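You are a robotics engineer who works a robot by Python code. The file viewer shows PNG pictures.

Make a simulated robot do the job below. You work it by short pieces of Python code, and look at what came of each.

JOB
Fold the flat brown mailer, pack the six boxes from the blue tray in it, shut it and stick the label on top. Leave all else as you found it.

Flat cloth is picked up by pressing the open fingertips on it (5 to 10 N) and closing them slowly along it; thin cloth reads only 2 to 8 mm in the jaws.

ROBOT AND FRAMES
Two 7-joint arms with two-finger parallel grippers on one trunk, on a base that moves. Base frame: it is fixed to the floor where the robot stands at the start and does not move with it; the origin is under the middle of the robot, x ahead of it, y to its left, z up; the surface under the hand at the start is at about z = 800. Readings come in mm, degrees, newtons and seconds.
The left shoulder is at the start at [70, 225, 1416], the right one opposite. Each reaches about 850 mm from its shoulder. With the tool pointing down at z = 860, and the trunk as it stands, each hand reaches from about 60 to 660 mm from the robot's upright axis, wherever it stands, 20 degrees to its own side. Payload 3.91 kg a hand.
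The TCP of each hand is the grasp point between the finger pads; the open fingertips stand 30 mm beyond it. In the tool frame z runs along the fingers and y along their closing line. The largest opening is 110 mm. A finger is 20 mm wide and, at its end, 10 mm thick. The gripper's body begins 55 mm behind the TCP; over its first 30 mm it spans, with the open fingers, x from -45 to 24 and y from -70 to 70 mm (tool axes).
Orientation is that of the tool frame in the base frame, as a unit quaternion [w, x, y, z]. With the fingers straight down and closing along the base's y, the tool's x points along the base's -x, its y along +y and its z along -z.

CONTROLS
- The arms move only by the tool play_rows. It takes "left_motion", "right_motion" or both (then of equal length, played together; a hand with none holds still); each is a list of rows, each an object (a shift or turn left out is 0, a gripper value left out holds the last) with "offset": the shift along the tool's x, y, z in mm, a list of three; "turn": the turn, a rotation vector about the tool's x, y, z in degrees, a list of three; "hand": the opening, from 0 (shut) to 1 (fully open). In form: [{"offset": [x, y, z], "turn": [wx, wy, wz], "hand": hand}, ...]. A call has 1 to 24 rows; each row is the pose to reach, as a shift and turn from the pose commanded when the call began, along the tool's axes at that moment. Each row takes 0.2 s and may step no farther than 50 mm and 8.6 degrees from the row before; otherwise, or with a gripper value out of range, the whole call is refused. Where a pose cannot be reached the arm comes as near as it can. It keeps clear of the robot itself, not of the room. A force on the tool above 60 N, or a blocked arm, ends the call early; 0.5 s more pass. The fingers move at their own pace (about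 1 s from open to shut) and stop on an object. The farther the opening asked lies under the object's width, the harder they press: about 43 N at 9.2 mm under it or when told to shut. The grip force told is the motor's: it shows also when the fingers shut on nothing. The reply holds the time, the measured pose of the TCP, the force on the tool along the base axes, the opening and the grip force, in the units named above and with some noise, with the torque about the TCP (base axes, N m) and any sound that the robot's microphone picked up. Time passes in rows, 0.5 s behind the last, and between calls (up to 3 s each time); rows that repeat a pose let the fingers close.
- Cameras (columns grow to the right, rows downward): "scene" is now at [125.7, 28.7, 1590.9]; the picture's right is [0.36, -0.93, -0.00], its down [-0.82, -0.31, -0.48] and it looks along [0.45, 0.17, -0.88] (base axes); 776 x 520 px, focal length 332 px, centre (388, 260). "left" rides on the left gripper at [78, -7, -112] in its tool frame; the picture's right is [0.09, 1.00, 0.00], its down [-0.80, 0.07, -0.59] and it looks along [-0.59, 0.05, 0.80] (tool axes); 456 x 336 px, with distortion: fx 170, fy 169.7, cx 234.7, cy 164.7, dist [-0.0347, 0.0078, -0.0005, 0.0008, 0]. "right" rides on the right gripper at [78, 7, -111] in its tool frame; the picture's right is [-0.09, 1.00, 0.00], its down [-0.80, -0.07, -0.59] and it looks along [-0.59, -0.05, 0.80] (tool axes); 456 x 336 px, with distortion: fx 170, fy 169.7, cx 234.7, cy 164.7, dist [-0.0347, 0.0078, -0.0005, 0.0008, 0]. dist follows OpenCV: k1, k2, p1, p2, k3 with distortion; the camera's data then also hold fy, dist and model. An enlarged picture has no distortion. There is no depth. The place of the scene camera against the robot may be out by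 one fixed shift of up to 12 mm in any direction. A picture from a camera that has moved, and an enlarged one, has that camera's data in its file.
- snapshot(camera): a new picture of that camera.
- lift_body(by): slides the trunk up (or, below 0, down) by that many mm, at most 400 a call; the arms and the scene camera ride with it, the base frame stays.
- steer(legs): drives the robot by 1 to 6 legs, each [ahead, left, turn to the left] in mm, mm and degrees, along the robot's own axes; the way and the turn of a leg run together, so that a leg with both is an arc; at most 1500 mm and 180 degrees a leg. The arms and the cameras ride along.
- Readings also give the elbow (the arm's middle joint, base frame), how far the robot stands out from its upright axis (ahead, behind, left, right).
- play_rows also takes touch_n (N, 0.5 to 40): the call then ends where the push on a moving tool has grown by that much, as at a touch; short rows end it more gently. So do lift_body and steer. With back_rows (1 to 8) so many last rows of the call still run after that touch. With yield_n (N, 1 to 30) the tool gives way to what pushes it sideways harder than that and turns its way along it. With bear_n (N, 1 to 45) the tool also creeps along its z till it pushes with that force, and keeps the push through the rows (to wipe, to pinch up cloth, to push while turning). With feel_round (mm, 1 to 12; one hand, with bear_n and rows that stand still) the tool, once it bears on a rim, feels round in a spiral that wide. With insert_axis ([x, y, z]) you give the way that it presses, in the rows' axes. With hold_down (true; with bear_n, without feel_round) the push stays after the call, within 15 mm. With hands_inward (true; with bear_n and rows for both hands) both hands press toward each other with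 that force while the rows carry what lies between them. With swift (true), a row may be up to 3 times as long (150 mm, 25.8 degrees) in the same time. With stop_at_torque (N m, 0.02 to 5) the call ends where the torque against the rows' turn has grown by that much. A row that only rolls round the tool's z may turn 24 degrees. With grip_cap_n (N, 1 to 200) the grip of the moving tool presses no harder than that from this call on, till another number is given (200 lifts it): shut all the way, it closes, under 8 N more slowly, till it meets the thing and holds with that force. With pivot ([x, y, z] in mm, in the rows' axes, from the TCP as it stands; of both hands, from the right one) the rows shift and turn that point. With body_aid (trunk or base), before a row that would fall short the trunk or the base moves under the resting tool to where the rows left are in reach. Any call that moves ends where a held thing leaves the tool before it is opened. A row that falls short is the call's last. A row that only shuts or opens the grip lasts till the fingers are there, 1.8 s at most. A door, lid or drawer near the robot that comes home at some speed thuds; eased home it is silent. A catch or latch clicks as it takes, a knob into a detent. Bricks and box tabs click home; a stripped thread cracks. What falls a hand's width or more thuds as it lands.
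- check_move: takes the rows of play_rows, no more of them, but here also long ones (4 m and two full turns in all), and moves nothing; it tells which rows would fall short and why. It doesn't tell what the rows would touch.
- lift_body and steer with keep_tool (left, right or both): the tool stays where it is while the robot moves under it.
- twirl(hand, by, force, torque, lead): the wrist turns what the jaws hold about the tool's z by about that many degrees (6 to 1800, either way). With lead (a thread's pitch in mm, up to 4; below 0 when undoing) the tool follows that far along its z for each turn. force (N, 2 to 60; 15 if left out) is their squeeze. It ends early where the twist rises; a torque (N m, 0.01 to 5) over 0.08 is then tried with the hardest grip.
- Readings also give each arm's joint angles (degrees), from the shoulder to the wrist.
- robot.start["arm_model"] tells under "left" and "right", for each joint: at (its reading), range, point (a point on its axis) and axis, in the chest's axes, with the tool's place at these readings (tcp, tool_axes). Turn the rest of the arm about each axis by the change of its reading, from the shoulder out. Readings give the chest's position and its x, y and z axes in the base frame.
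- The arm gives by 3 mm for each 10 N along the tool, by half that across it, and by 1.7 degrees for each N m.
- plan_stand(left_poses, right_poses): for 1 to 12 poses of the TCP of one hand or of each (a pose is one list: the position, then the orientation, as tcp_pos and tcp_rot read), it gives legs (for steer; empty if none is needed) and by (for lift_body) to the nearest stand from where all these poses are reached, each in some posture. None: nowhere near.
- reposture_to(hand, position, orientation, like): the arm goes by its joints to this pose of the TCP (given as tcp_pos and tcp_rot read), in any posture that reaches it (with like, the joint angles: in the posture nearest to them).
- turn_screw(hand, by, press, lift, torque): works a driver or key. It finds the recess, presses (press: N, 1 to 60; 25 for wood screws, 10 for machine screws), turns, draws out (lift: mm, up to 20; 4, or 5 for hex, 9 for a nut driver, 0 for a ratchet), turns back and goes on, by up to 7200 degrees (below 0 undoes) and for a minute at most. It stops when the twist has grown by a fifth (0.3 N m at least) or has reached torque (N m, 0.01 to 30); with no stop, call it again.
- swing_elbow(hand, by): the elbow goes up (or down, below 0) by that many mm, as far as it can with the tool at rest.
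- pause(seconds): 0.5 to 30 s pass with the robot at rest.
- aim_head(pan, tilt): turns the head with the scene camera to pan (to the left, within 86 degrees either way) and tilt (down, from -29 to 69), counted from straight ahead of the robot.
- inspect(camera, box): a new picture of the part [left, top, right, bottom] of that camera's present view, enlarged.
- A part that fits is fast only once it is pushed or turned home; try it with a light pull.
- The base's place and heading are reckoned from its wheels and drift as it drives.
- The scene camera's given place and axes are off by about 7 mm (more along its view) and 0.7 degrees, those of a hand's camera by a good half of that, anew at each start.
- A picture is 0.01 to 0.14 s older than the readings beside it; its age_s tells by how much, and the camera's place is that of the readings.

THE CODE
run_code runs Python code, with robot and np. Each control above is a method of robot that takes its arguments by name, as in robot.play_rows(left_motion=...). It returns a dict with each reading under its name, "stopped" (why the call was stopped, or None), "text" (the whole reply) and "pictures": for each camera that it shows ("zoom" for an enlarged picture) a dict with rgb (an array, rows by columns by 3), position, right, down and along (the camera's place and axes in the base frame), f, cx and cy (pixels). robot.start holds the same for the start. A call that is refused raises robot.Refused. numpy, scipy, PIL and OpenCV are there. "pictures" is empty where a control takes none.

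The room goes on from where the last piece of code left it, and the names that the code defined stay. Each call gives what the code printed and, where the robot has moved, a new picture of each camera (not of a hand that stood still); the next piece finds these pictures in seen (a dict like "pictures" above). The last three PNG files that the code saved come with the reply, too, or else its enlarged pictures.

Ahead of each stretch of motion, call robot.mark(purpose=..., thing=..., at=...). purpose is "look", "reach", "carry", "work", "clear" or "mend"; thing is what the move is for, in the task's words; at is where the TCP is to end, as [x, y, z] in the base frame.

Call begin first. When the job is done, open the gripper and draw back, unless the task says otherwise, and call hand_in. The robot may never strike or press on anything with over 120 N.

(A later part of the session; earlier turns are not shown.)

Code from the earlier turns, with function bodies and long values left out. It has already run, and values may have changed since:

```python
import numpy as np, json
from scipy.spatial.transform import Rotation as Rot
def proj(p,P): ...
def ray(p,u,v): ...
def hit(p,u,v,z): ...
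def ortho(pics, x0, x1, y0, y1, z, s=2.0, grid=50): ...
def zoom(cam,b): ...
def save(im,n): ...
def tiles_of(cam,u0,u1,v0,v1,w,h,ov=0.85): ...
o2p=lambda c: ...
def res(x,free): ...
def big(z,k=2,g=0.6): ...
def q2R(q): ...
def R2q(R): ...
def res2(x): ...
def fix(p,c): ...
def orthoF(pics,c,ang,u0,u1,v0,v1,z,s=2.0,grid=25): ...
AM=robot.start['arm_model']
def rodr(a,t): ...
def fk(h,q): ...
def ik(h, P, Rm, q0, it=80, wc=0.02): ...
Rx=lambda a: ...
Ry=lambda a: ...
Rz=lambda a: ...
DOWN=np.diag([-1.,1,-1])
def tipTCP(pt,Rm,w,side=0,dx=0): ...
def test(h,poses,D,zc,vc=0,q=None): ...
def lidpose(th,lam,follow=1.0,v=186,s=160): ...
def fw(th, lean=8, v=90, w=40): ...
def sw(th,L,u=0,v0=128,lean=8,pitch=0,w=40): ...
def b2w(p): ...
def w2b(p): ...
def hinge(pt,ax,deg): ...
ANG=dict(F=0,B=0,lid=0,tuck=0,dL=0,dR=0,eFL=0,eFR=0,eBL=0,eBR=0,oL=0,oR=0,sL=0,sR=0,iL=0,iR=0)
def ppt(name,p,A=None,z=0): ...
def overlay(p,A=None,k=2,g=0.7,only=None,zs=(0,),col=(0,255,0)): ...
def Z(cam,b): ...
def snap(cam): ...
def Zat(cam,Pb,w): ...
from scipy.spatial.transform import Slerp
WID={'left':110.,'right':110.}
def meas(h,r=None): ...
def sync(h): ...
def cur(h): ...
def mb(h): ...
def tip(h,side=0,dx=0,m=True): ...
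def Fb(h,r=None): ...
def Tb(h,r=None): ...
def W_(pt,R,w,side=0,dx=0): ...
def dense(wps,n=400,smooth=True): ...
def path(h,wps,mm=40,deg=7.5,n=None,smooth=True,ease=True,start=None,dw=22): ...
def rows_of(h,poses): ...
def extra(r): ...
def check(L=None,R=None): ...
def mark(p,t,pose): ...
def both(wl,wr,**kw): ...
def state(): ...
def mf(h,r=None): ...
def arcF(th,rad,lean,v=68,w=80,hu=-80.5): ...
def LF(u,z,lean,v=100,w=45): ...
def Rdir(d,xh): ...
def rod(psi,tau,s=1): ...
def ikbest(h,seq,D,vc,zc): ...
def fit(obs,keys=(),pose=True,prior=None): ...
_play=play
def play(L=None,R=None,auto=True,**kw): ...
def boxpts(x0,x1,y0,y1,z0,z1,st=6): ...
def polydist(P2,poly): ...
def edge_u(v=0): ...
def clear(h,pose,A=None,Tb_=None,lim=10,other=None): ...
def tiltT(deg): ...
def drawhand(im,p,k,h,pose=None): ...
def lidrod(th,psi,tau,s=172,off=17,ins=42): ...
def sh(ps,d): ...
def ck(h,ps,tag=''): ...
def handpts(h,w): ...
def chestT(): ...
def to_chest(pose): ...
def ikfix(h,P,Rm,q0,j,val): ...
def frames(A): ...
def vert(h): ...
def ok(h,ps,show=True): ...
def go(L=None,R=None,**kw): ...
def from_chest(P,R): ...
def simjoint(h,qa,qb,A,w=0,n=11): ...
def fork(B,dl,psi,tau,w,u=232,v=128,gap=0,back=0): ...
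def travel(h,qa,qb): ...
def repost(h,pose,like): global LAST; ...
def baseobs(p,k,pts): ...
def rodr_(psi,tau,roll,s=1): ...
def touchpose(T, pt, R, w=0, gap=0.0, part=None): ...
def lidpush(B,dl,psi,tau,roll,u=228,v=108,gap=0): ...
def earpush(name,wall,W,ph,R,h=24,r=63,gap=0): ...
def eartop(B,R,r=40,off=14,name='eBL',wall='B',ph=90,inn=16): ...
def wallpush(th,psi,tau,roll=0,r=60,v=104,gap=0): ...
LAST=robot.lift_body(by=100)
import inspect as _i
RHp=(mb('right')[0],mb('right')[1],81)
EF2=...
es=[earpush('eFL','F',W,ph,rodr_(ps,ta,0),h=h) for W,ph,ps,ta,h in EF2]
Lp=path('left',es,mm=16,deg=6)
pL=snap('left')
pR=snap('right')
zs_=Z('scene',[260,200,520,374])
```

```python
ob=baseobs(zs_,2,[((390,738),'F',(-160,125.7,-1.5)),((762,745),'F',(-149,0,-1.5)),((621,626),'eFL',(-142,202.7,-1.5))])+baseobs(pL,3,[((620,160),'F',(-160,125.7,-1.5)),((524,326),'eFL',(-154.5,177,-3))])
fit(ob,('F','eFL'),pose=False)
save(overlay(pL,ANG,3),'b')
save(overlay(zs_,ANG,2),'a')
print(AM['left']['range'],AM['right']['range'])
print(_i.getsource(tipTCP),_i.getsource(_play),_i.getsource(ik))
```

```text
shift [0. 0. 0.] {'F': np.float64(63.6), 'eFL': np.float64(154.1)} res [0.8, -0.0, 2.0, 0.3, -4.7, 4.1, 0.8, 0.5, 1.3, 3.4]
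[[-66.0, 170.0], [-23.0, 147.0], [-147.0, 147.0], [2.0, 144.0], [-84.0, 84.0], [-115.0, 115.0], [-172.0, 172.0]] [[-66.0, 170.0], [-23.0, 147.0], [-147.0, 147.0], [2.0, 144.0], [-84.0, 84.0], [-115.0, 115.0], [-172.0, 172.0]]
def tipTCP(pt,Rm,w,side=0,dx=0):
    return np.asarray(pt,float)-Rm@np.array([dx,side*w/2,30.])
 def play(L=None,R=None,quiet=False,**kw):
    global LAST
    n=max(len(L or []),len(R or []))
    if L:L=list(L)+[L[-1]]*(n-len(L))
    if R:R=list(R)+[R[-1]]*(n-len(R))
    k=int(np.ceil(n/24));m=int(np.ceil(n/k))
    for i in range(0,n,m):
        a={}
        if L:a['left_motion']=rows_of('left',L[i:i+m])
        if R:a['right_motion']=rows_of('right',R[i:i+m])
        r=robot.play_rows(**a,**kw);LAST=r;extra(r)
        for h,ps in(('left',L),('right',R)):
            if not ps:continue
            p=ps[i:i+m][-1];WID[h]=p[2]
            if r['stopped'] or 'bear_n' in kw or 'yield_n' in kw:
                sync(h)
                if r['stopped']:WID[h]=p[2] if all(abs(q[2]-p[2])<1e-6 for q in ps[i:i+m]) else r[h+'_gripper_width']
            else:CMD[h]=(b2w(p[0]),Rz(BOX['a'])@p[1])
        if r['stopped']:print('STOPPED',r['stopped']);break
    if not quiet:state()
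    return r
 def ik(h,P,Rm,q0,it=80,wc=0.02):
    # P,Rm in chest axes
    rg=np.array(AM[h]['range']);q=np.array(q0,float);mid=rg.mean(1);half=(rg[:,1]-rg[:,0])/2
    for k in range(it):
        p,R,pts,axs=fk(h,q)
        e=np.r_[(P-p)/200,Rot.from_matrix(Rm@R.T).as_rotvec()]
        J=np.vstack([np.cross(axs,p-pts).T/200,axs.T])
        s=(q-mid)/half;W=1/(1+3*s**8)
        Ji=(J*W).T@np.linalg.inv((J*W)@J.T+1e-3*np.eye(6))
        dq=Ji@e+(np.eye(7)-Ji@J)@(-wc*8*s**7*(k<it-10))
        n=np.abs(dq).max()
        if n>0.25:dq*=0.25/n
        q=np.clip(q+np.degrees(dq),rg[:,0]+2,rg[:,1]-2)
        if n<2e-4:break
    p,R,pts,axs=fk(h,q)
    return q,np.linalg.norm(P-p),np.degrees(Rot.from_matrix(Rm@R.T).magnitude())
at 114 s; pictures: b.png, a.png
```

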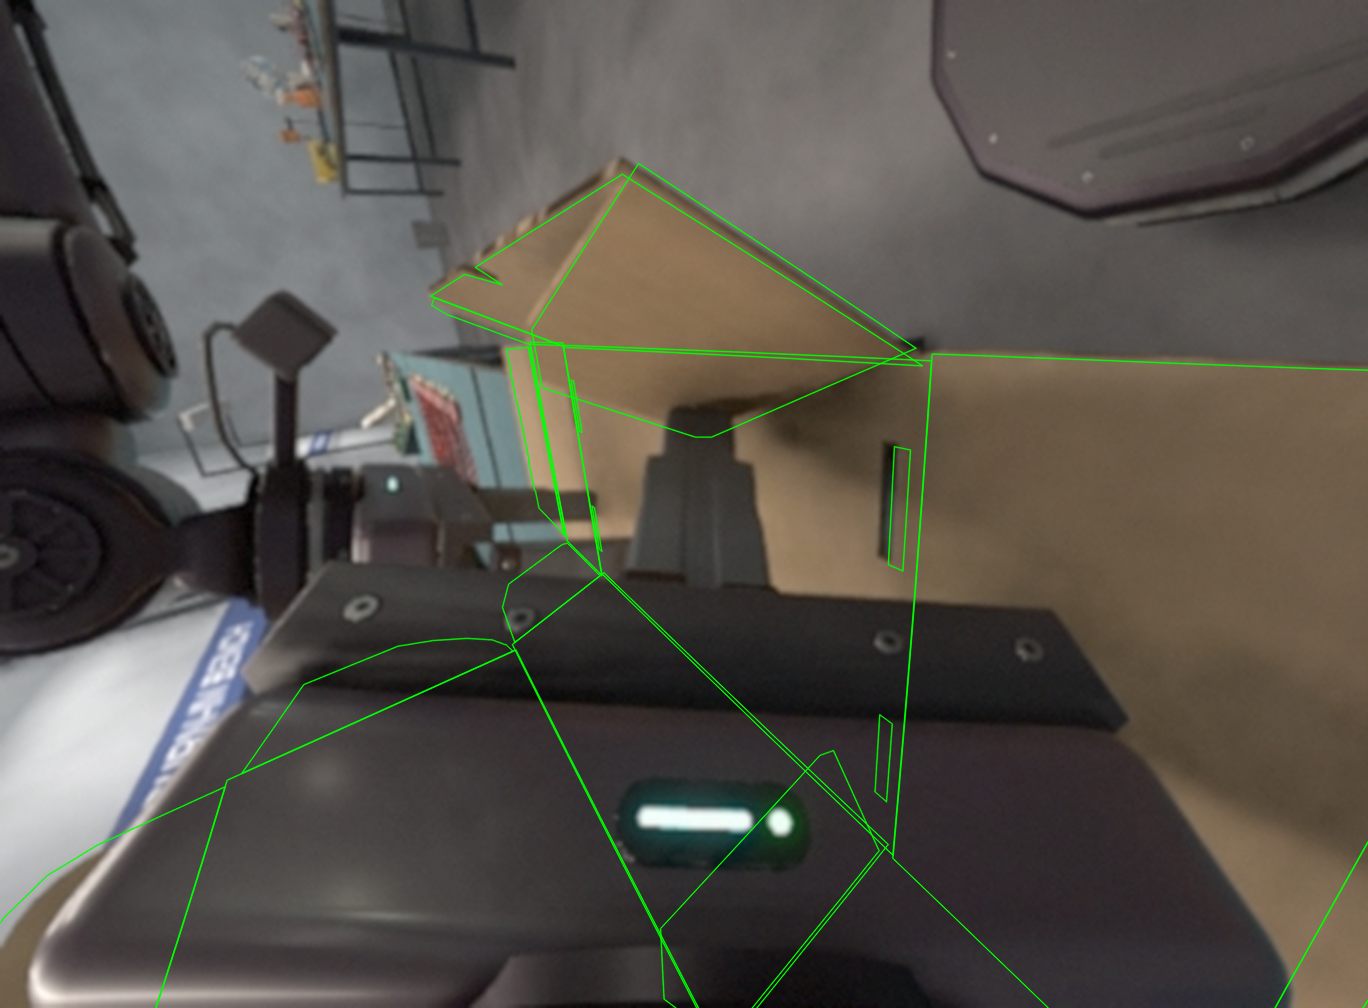

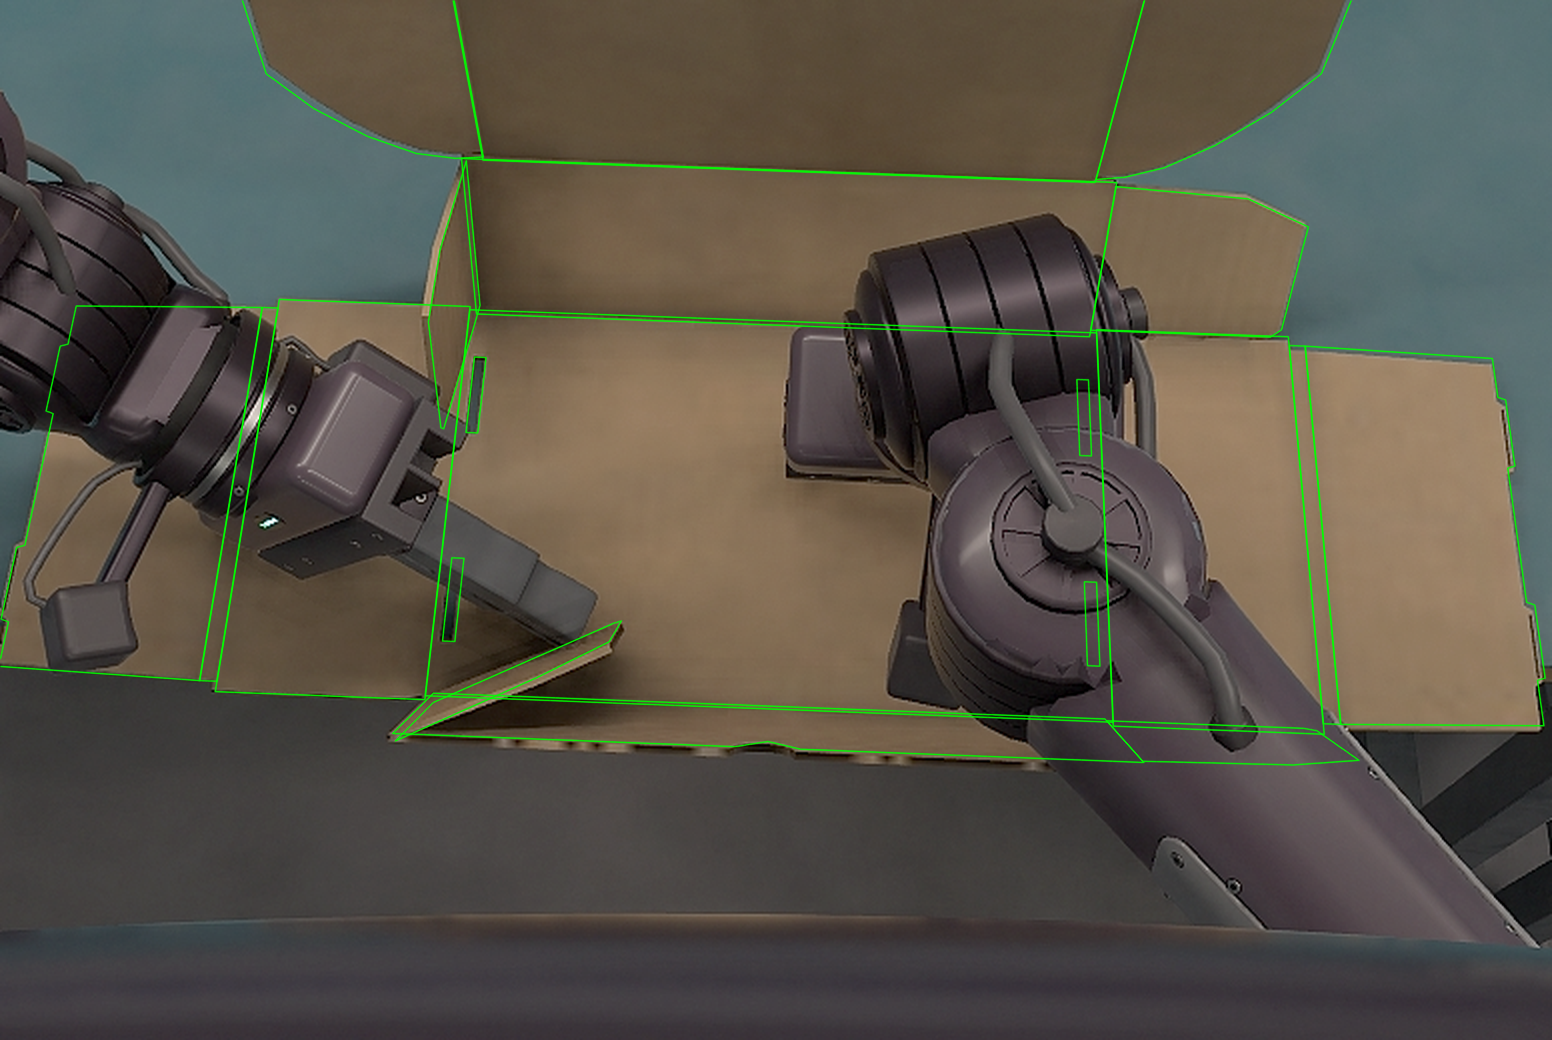

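```python
def Vh(tau,beta,s=1): return Rx(-s*(90-tau))@Ry(-beta)@DOWN
def fing(w,side): return np.array([[x,side*(w/2+y),30.] for x in(-10,10) for y in(0,10)])
def sideA(th,al,s=1,**k):
    n='L' if s>0 else 'R'
    return dict(ANG,**{'o'+n:th,'s'+n:al/2,'i'+n:al/2},**k)
def rollpose(th,al,tau,beta,w,uc,rb,s=1,gap=0,og=None):
    # inner (upper) fingertip on the outer face of the inner panel; og: solve w so that the outer finger stands og off the outer wall
    n='L' if s>0 else 'R';T=frames(sideA(th,al,s));Ti=T['i'+n];To=T['o'+n];R=Vh(tau,beta,s)
    nn=-Ti[:3,2];c=Ti[:3,:3]@np.array([uc,s*(213.5+rb),-3.])+Ti[:3,3]
    def mk(w):
        f=fing(w,-s)@R.T;k=(f@nn);sel=f[k<k.min()+4.5];P=c-sel.mean(0);P=P+nn*(gap-((P+f-c)@nn).min());return P
    if og is not None:
        no=-To[:3,2];co=To[:3,:3]@np.array([0,s*170,-3.])+To[:3,3]
        g=lambda w:((mk(w)+fing(w,s)@R.T-co)@no).min()-og
        w=w-g(w)/(g(w+1)-g(w))
    return (mk(w),R,float(w))
RS1=[(0,0,5,45,0,-68,42,None),(15,0,5,45,0,-68,45,None),(35,0,6,42,8,-62,48,None),(55,0,8,36,36,-50,50,None),(75,0,10,30,64,-35,52,None),(90,0,10,26,80,-22,52,None),
     (91,20,14,25,80,-14,54,None),(91,45,28,23,80,-8,56,None),(91,70,43,21,80,-4,58,None),(91,90,56,20,80,0,58,1),(91,110,70,20,74,0,58,1),(91,135,86,18,56,0,56,1),(91,160,90,15,30,0,50,0),(90,180,90,15,9,0,48,0)]
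def showroll(RS,s=1,other=None,F=90):
    h='left' if s>0 else 'right';out=[]
    for th,al,ta,be,w,uc,rb,og in RS:
        p_=rollpose(th,al,ta,be,w,uc,rb,s,og=og);out.append(p_)
        ti=p_[0]+p_[1]@np.array([0,-s*p_[2]/2,30]);to=p_[0]+p_[1]@np.array([0,s*p_[2]/2,30])
        print(th,al,'w',round(p_[2],1),'in',ti.round(),'out',to.round(),clear(h,p_,sideA(th,al,s,F=F,**({'eFL':90,'eBL':90} if th>60 else {'eFL':80})),lim=8,other=other))
    return out
def wallgrip(F,v,h=32,tilt=15,w=0,cam=-1,s=-1):
    T=frames(dict(ANG,F=F))['F'];c=T[:3,:3]@np.array([-81.5-h,v,-1.5])+T[:3,3]
    dn=T[:3,:3]@np.array([1.,0,0]);t=np.radians(tilt)
    d=dn*np.cos(t)+np.array([0,-s,0])*np.sin(t)
    return W_(c,Rdir(d,np.array([0,cam,0.])),w)
G90=wallgrip(90,-45);G63=wallgrip(63,-45)
ps=showroll(RS1,other=G90)
for g,F in((G63,63),(G90,90)):print(clear('right',g,dict(ANG,F=F),lim=15))
qR=np.array(LAST['right_joints']) if 'right_joints' in LAST else None
print([k for k in LAST])
```

```text
0 0 w 0.0 in [-68. 256. -14.] out [-68. 256. -14.] f+/table:6 f-/iL:-1 f-/table:6 hands:286
15 0 w 0.0 in [-68. 256.  20.] out [-68. 256.  20.] f-/iL:-0 hands:283
35 0 w 8.0 in [-55. 246.  64.] out [-55. 247.  56.] f-/iL:0 hands:268
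55 0 w 36.0 in [-42. 214.  99.] out [-42. 219.  63.] f-/iL:-0 hands:232
75 0 w 64.0 in [-26. 173. 126.] out [-26. 184.  63.] f-/iL:-0 hands:192
90 0 w 80.0 in [-13. 136. 131.] out [-13. 150.  53.] f-/iL:0 hands:159
91 20 w 80.0 in [ -5. 114. 131.] out [ -5. 133.  53.] f+/eFL:2 f+/oL:0 f-/iL:0 hands:139
91 45 w 80.0 in [  1.  92. 121.] out [  1. 130.  51.] f+/eFL:-1 f+/oL:-1 f-/iL:0 hands:118
91 70 w 80.0 in [  5.  72. 105.] out [  5. 126.  46.] f+/eBL:4 f+/eFL:-1 f+/oL:-1 f-/iL:0 hands:102
91 90 w 79.5 in [ 9. 66. 85.] out [  9. 132.  40.] f+/eBL:6 f+/eFL:5 f+/oL:1 f-/iL:0 hands:102
91 110 w 67.3 in [ 9. 68. 64.] out [  9. 131.  41.] f+/eBL:5 f+/eFL:5 f+/oL:1 f-/iL:0 hands:97
91 135 w 51.0 in [-0. 80. 42.] out [ -0. 131.  38.] f+/eBL:7 f+/eFL:3 f+/oL:1 f+/sL:6 f-/iL:-0 hands:79
91 160 w 27.3 in [ -0. 102.  31.] out [ -0. 129.  31.] f+/eBL:4 f+/eFL:2 f+/oL:0 f+/sL:2 f+/iL:7 f-/iL:0 hands:84
90 180 w 9.5 in [ -0. 120.  29.] out [ -0. 130.  29.] f+/eBL:5 f+/eFL:3 f+/oL:0 f+/sL:1 f+/iL:6 f-/eBL:5 f-/eFL:4 f-/oL:6 f-/sL:2 f-/iL:0 hands:93
f+/F:-2 f-/F:-2
f+/F:-2 f-/F:-2
['stopped', 'text', 'clock', 'left_tcp_pos', 'left_tcp_rot', 'left_contact_force', 'left_torque', 'left_gripper_width', 'left_grip_force', 'left_joint angles', 'left_elbow', 'right_tcp_pos', 'right_tcp_rot', 'right_contact_force', 'right_still pressing with', 'right_torque', 'right_gripper_width', 'right_grip_force', 'right_joint angles', 'right_elbow', "left joints allow a turn about the tool's z of", 'trunk travel left (down, up)', 'robot x, y, heading', 'stands out', 'chest position', 'chest axes', 'head pan, tilt', 'pictures']
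at 114 s; pictures: none, as the robot has not moved
```

```python
from scipy.optimize import brentq
def outgap(p_,th,al,s=1):
    n='L' if s>0 else 'R';To=frames(sideA(th,al,s))['o'+n];no=-To[:3,2];co=To[:3,:3]@np.array([0,s*170,-3.])+To[:3,3]
    return ((p_[0]+fing(p_[2],s)@p_[1].T-co)@no).min()
for al,be,rb in[(20,25,54),(45,23,56),(70,21,58),(90,20,58),(100,20,58)]:
    try:print(al,round(brentq(lambda t:outgap(rollpose(91,al,t,be,76,0,rb),91,al)-2,0,89),1))
    except Exception as e:print(al,e)
relE=[earpush('eFL','F',64,125,rodr_(-12,31,0),h=19,gap=1),earpush('eFL','F',64,95,rodr_(-4,28,0),h=18,gap=2),
      W_((-14,160,34),rodr_(6,24,0),0),W_((-50,212,34),rodr_(22,16,0),0),W_((-100,258,20),Vh(8,38),0),W_((-112,272,-10),Vh(5,45),0),W_((-92,266,-21),Vh(5,45),0),sh([ps[0]],(0,0,-5))[0]]
Lp=path('left',relE,mm=32,deg=7);print(len(Lp),ok('left',Lp))
for p_ in Lp:print((p_[0]+p_[1][:,2]*30).round(0),clear('left',p_,dict(ANG,F=64,eFL=78),lim=12))
print('whole',ok('left',Lp[::2]+path('left',ps,start=Lp[-1],mm=40,deg=14)))
qR=np.array(LAST['right_joint angles']);qL=np.array(LAST['left_joint angles'])
for v in(-45,-70):
  for tl in (0,15,25):
    for F in(63,90):
        P_,R_=to_chest(wallgrip(F,v,tilt=tl));q,e1,e2=ik('right',P_,R_,qR+[0,0,0,0,0,0,-60]);print(v,tl,F,q.round(),round(e1,1),from_chest(fk('right',q)[2][3],R_)[0].round())
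```

```text
20 16.2
45 33.7
70 49.4
90 61.4
100 61.1
13 True
[-49.  79.  33.] f+/eFL:-1 f-/eFL:-1 body/eFL:3
[-37. 104.  41.] f+/eFL:-1 f-/eFL:-1
[-32. 130.  43.] f+/eFL:-1 f-/eFL:-1
[-18. 151.  36.] f+/eFL:8 f-/eFL:3
[-16. 172.  34.] 
[-31. 192.  34.] body/iL:9
[-50. 212.  34.] body/table:10
[-69. 230.  32.] 
[-89. 248.  26.] 
[-104.  263.   14.] 
[-111.  272.  -12.] 
[-83. 263. -21.] f-/iL:7
[-68. 256. -19.] f+/table:6 f-/iL:-0 f-/table:6
whole True
-45 0 63 [ 15.  32. -90. 111.  50. -75. -47.] 0.0 [-265. -371.  287.]
-45 0 90 [ -9.   8. -36. 106.   9. -94. -60.] 0.0 [-369. -261.  246.]
-45 15 63 [-20.  31. -46. 117.  13. -52. -49.] 0.0 [-411. -377.  290.]
-45 15 90 [-23. -11. -13. 110.  -2. -87. -78.] 0.0 [-434. -175.  264.]
-45 25 63 [-29.  28. -29. 117. -12. -41. -42.] 0.0 [-447. -368.  298.]
-45 25 90 [ -22.  -21.   -5.  108.   34.  -87. -127.] 35.9 [-428. -125.  277.]
-70 0 63 [  9.  36. -83. 114.  49. -71. -51.] 0.0 [-291. -389.  291.]
-70 0 90 [-12.   8. -32. 108.   8. -94. -63.] 0.0 [-384. -266.  248.]
-70 15 63 [-24.  34. -41. 119.   7. -51. -46.] 0.0 [-422. -391.  302.]
-70 15 90 [-24. -12. -10. 111.   5. -88. -88.] 0.0 [-439. -168.  267.]
-70 25 63 [-32.  29. -23. 118. -17. -39. -41.] 0.0 [-459. -372.  306.]
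-70 25 90 [ -18.  -21.   -4.  107.   56.  -90. -147.] 26.0 [-408. -125.  271.]
at 114 s; pictures: scene
```

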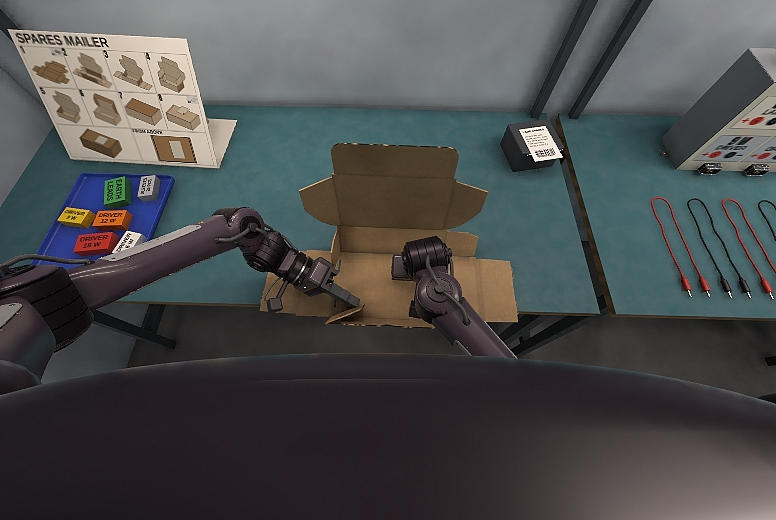

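```python
relE=[earpush('eFL','F',64,125,rodr_(-12,31,0),h=19,gap=1),earpush('eFL','F',64,95,rodr_(-4,28,0),h=18,gap=2),
      W_((-14,160,37),rodr_(6,24,0),0),W_((-50,212,40),rodr_(22,16,0),0),W_((-100,258,22),Vh(8,38),0),W_((-112,272,-12),Vh(5,45),0),W_((-92,266,-25),Vh(5,45),0),W_((-70,257,-24),Vh(5,45),0)]
Lp=path('left',relE,mm=32,deg=7)
mark('reach','left side flap of the mailer',Lp[-1])
go(Lp)
ANG['F']=64;ANG['eFL']=80
pL=snap('left')
save(overlay(pL,ANG,3),'b')
zs_=Z('scene',[260,200,520,374])
save(overlay(zs_,ANG,2),'a')
```

```text
>> left joints allow a turn about the tool's z of: [350.0, -130.0]
left tcp [-92.2 279.6 -22.7] tip [-71.1 258.4 -24.6] dev [-1.   1.5 -0.5] [-0.1  0.2 -0.3] w 0.0 g 32.8 F [0.2 0.8 0.6] T [-0.01  0.01  0.01] q [-14, 40, -34, 58, -4, 66, 106]
right tcp [ 14.9 -59.6  31.3] tip [ 23.  -59.7   2.4] dev [-0.1  1.2 -0.1] [-0.2 -0.2 -0.4] w 81.1 g 0.7 F [-2.6 -4.2 30.1] T [-0.43  0.15 -0.13] q [-3, 7, -36, 95, 24, -75, 16]
  chest [-410.7   -4.8  542.1] t 117.5
at 117 s; pictures: scene, left, b.png, a.png
```

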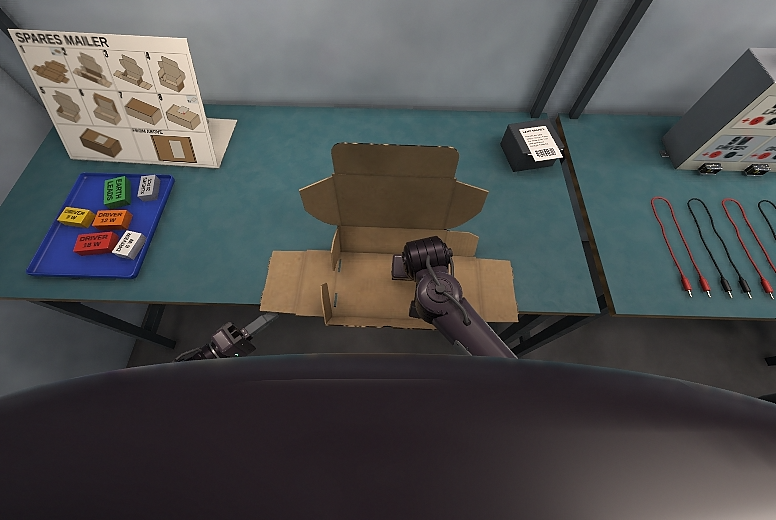

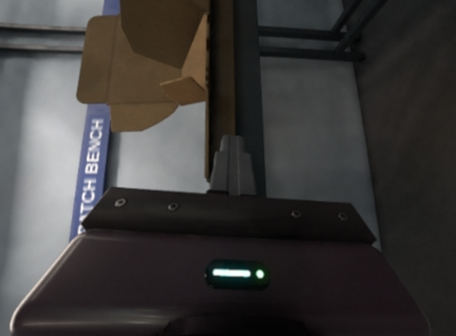

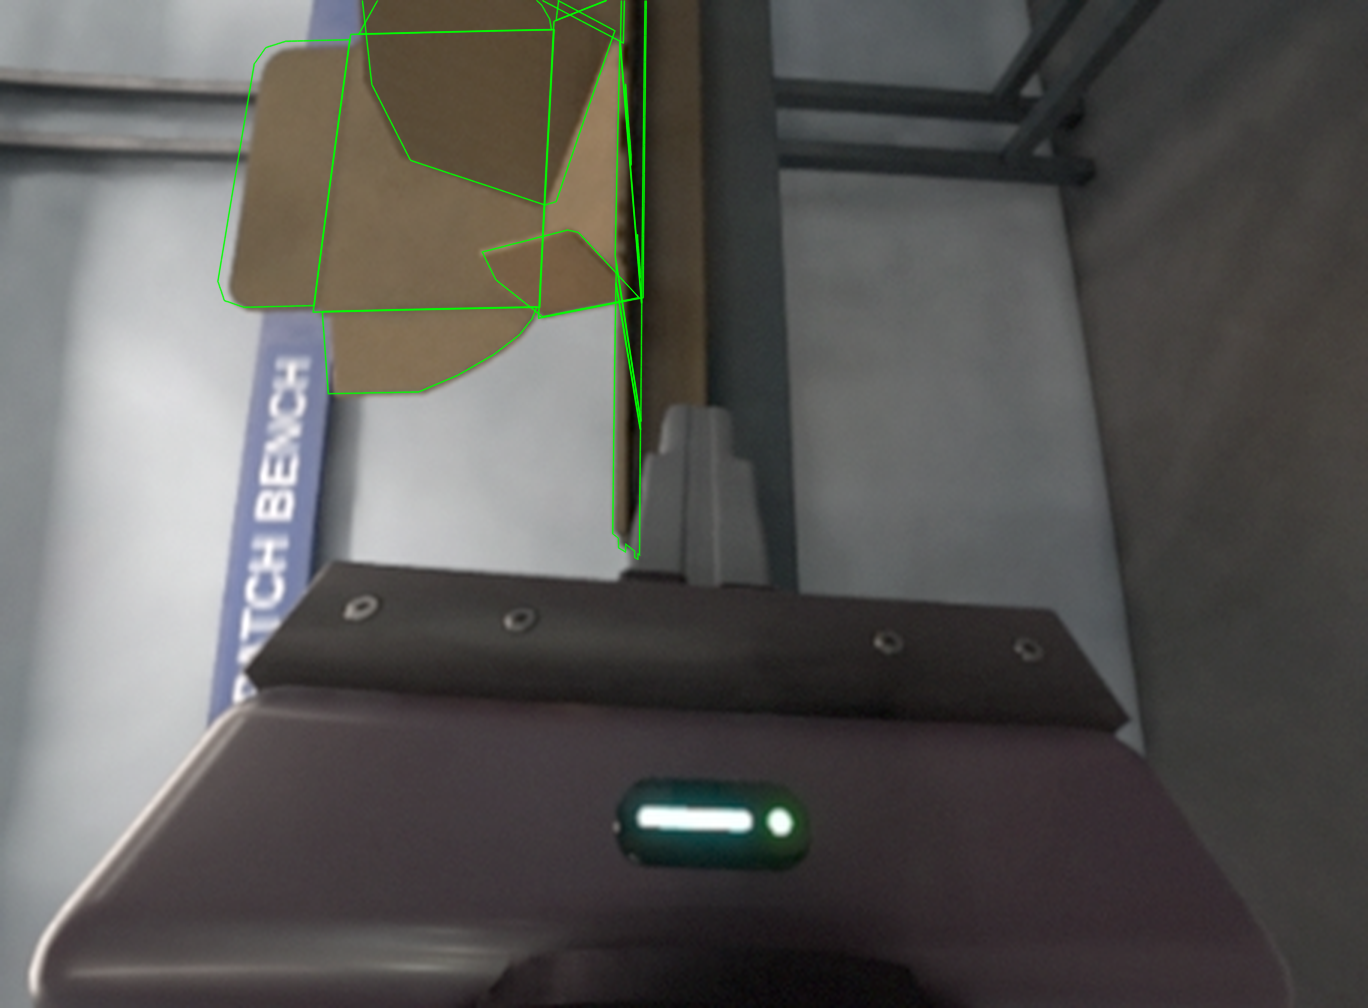

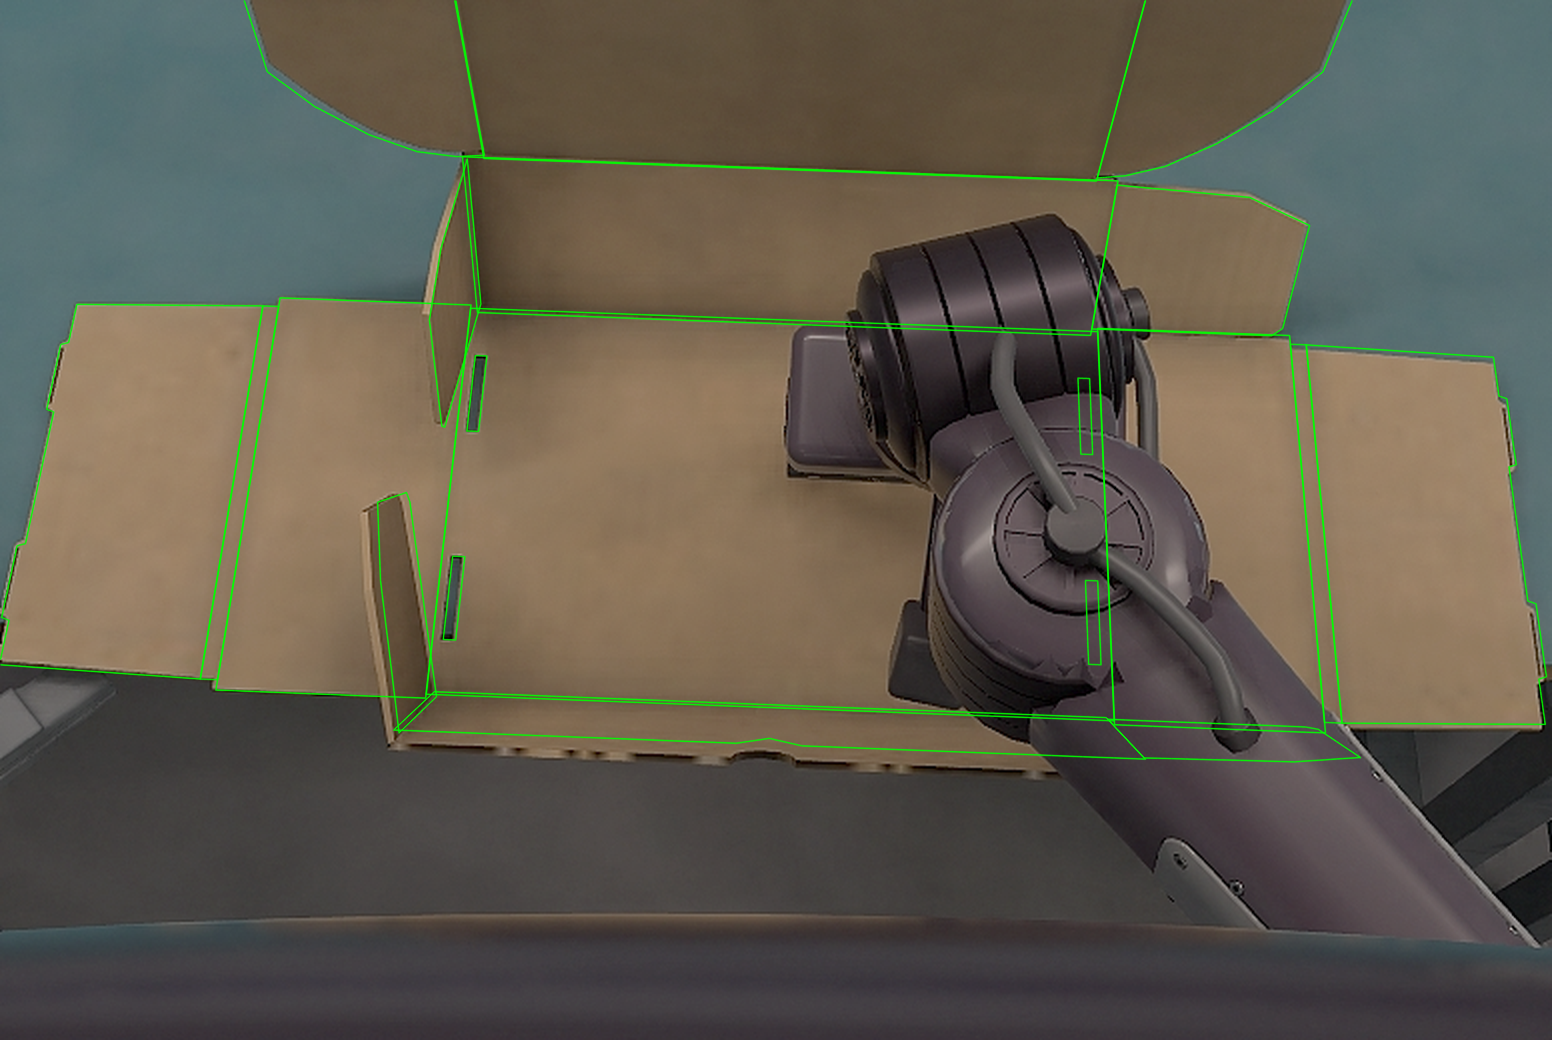

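```python
ob=baseobs(zs_,2,[((392,745),'F',(-160,125.7,-1.5)),((762,752),'F',(-149,0,-1.5)),((364,512),'eFL',(-142,202.7,-1.5))])
fit(ob,('F','eFL'),pose=False)
sync('right')
Fw=ANG['F']
for tl in(8,12):
    pre=wallgrip(Fw,-40,h=108,tilt=tl,w=44);G0=wallgrip(Fw,-40,h=34,tilt=tl,w=44)
    R0_=cur('right')[1];Rm=lambda t:Slerp([0,1],Rot.from_matrix([R0_,pre[1]]))(t).as_matrix()
    Rp=path('right',[W_((16,-58,50),Rm(.08),72),W_((-50,-52,112),Rm(.55),52),pre],mm=36,deg=7.5)
    rest=path('right',[G0]+[wallgrip(f,-40,h=34,tilt=tl,w=0) for f in(72,81,90)],start=pre,mm=40,deg=10)
    print(tl,len(Rp),ok('right',Rp),ok('right',Rp[::2]+rest))
for p_ in Rp:print((p_[0]+p_[1][:,2]*30).round(0),round(p_[2]),clear('right',sh([p_],(0,0,-12))[0],ANG,lim=20))
```

```text
shift [0. 0. 0.] {'F': np.float64(61.4), 'eFL': np.float64(78.2)} res [0.4, -0.0, 2.3, -0.1, 0.0, 0.2]
8 14 True True
12 14 True True
[ 22. -59.  20.] 77 f+/base:5 f+/table:8 f-/base:6 f-/table:9
[ 15. -58.  52.] 72 
[  9. -57.  67.] 68 
[ -1. -56.  81.] 65 
[-13. -55.  94.] 61 
[-26. -54. 104.] 58 
[-39. -53. 110.] 55 
[-52. -52. 112.] 52 
[-65. -50. 112.] 50 
[-79. -48. 111.] 49 f+/F:17
[-94. -46. 109.] 48 f+/F:14
[-109.  -44.  105.] 46 f+/F:17
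[-125.  -41.   98.] 45 
[-133.  -40.   93.] 44
at 117 s; pictures: scene
```

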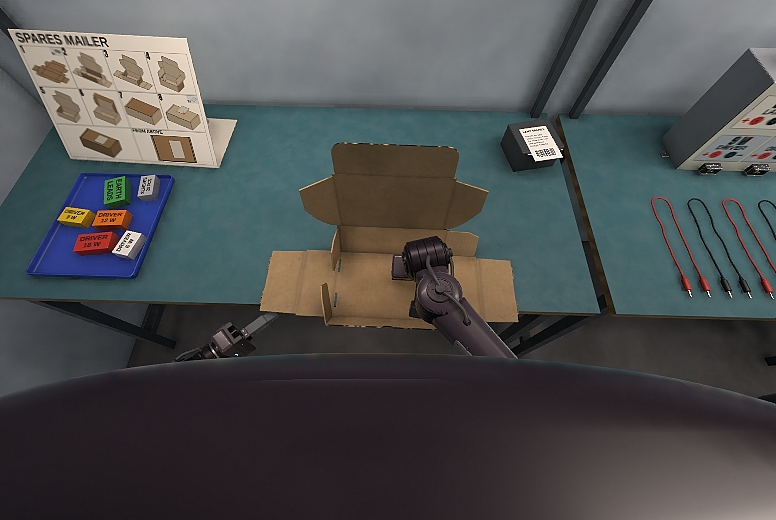

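```python
def setw(ps,steps):
    out=[];w=None
    st=dict(steps)
    for i,(P,R,w0) in enumerate(ps):
        w=st.get(i,w)
        out.append((P,R,w0 if w is None else w))
    return out
tl=10
pre=wallgrip(Fw,-40,h=110,tilt=tl,w=44)
c0=cur('right');up=(c0[0]+[0,0,20],c0[1],c0[2])
Rm=lambda t:Slerp([0,1],Rot.from_matrix([c0[1],pre[1]]))(t).as_matrix()
Rp=[up]+path('right',[W_((14,-58,60),Rm(.1),44),W_((-50,-52,114),Rm(.55),44),pre],mm=36,deg=7.8,start=up,dw=200)
Rp=setw(Rp,{0:WID['right'],2:44})
mark('reach','front wall of the mailer',Rp[-1])
go(None,Rp)
sync('right')
pR=snap('right');save(overlay(pR,ANG,3),'b')
zs_=Z('scene',[260,200,520,374]);save(drawhand(overlay(zs_,ANG,2),zs_,2,'right'),'a')
```

```text
>> right joints allow a turn about the tool's z of: [280.0, -240.0]
left tcp [-90.  278.3 -22.4] tip [-68.9 257.  -24.3] dev [ 2.2 -1.3  0.3] [ 0.   0.1 -0.1] w 0.0 g 33.3 F [ 0.6 -0.5 -0.4] T [ 0.03 -0.02 -0.02] q [-14, 40, -34, 58, -4, 65, 105]
right tcp [-148.7  -49.7  108.6] tip [-134.9  -44.3   82.5] dev [ -0.5  -4.5 -12.5] [0.4 0.6 0.3] w 43.9 g 0.1 F [ 0.9 -0.  -0.1] T [-0.02 -0.04  0.06] q [48, 43, -120, 130, 19, -74, 4]
  chest [-406.9   -5.5  541.7] t 120.9
at 121 s; pictures: scene, right, b.png, a.png
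```

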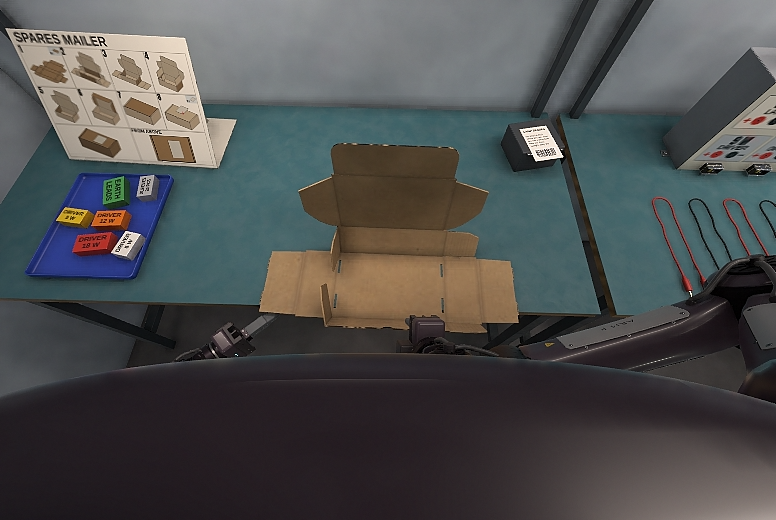

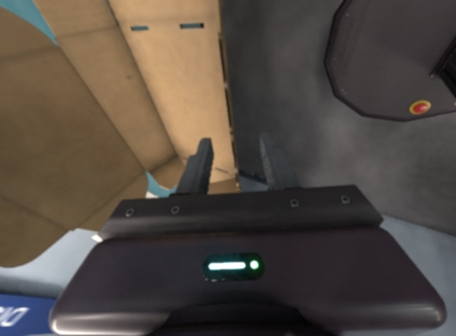

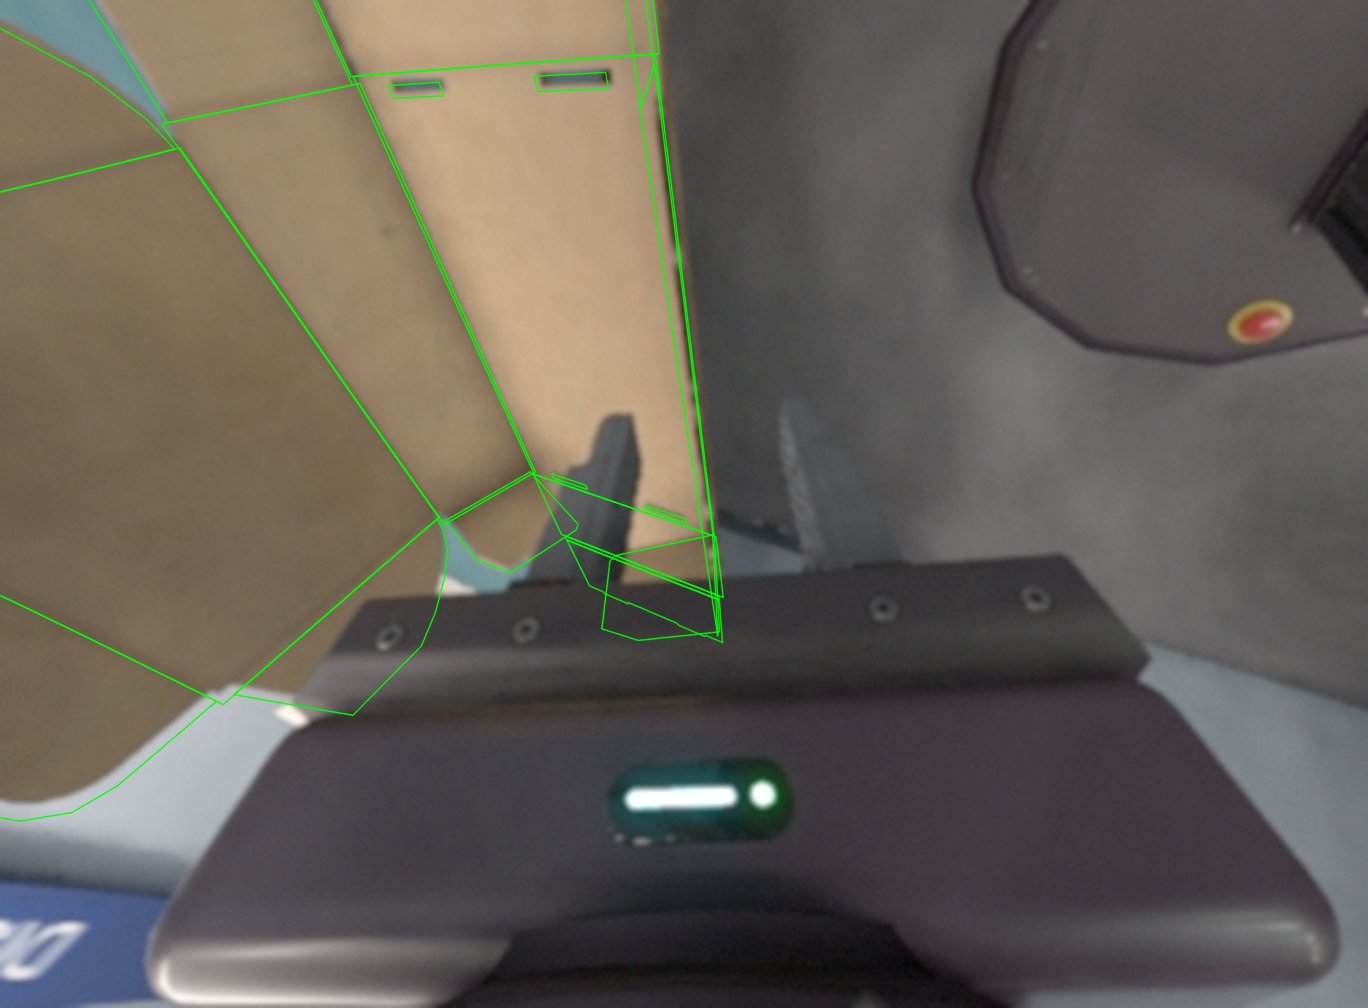

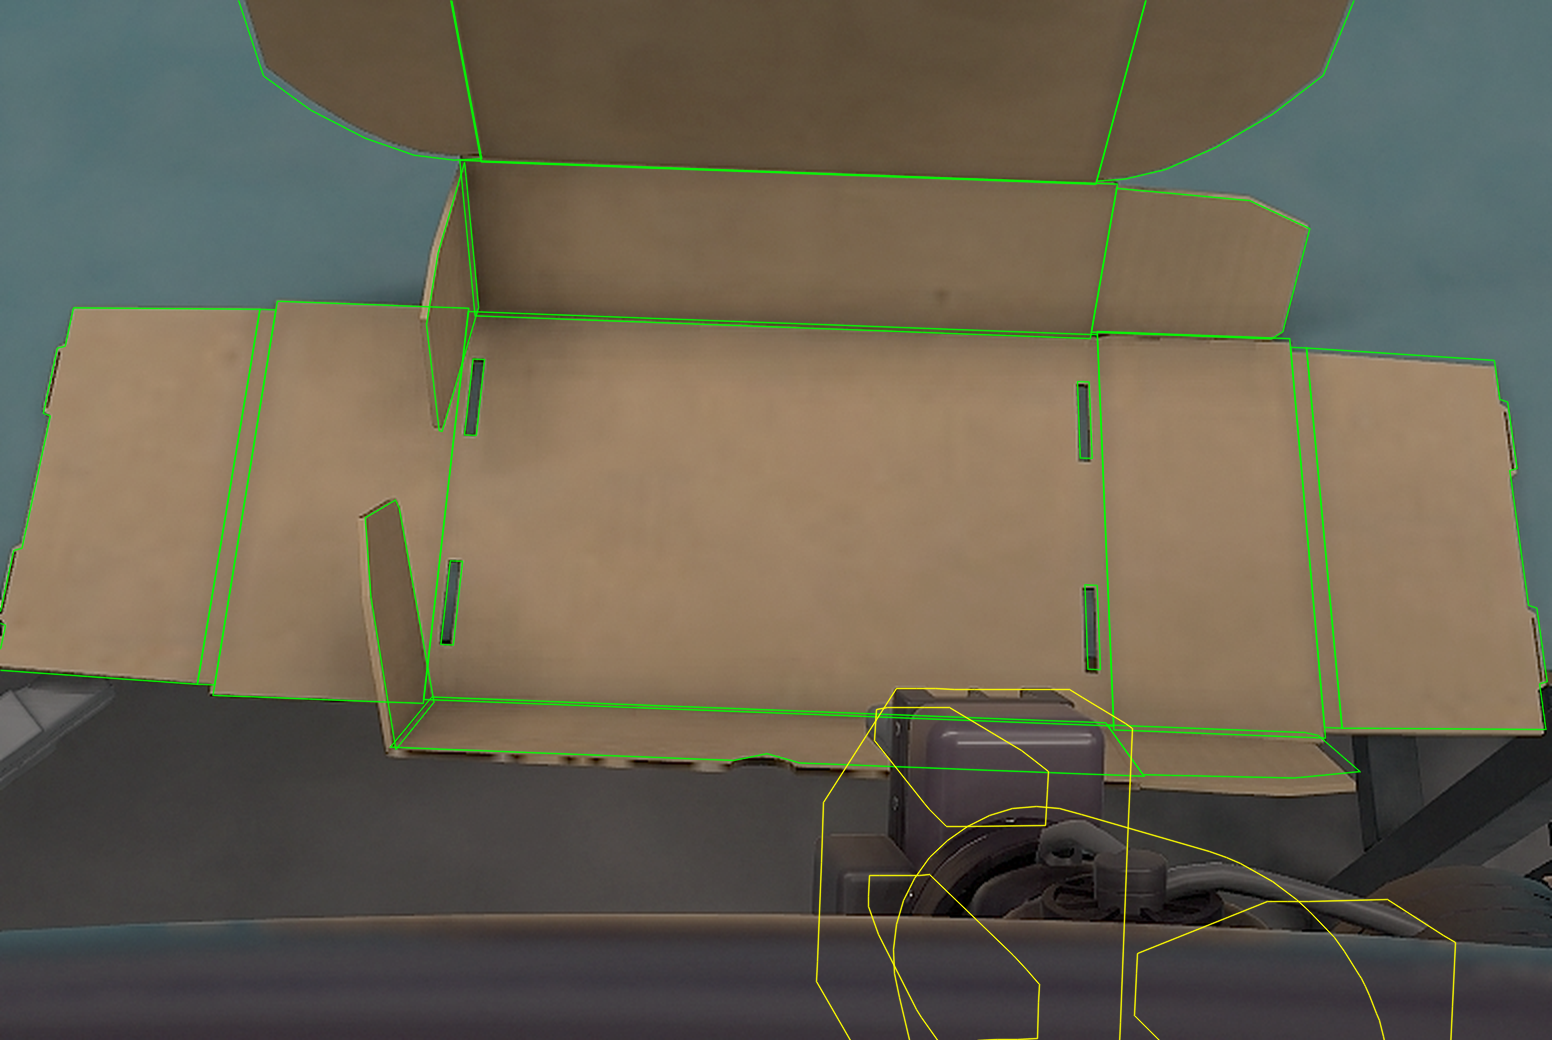

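```python
ANG['F']=Fw=60.7
GV=-40;GH=34
G0=wallgrip(Fw,GV,h=GH,tilt=tl,w=44)
Rp=path('right',[G0],mm=24)
Rp=setw(Rp,{0:44,len(Rp)-2:20})+[(G0[0],G0[1],0)]
mark('reach','front wall of the mailer',Rp[-1])
go(None,Rp)
pR=snap('right');save(overlay(pR,ANG,3),'b')
zs_=Z('scene',[260,200,520,374]);save(overlay(zs_,ANG,2),'a')
print(G0[0],mb('right')[0])
```

```text
>> right joints allow a turn about the tool's z of: [270.0, -270.0]
left tcp [-89.7 278.7 -22.6] tip [-68.7 257.4 -24.5] dev [ 0.3  0.4 -0.2] [0. 0. 0.] w 0.0 g 33.5 F [ 0.7 -0.1 -0.4] T [-0.01 -0.01 -0.01] q [-14, 40, -34, 58, -4, 65, 105]
right tcp [-112.6  -43.    53.5] tip [-98.3 -37.8  27.6] dev [-0.   2.2 -0.4] [-0.1  0.3  0.2] w 2.4 g 42.8 F [ 0.2 -0.6  0.7] T [ 0.07 -0.05 -0.08] q [41, 41, -112, 117, 13, -66, 5]
  chest [-406.7   -5.2  541.7] t 123.0
[-112.59743234  -45.20944533   53.91497268] [-112.61480567  -43.01355742   53.5       ]
at 123 s; pictures: scene, right, b.png, a.png
```

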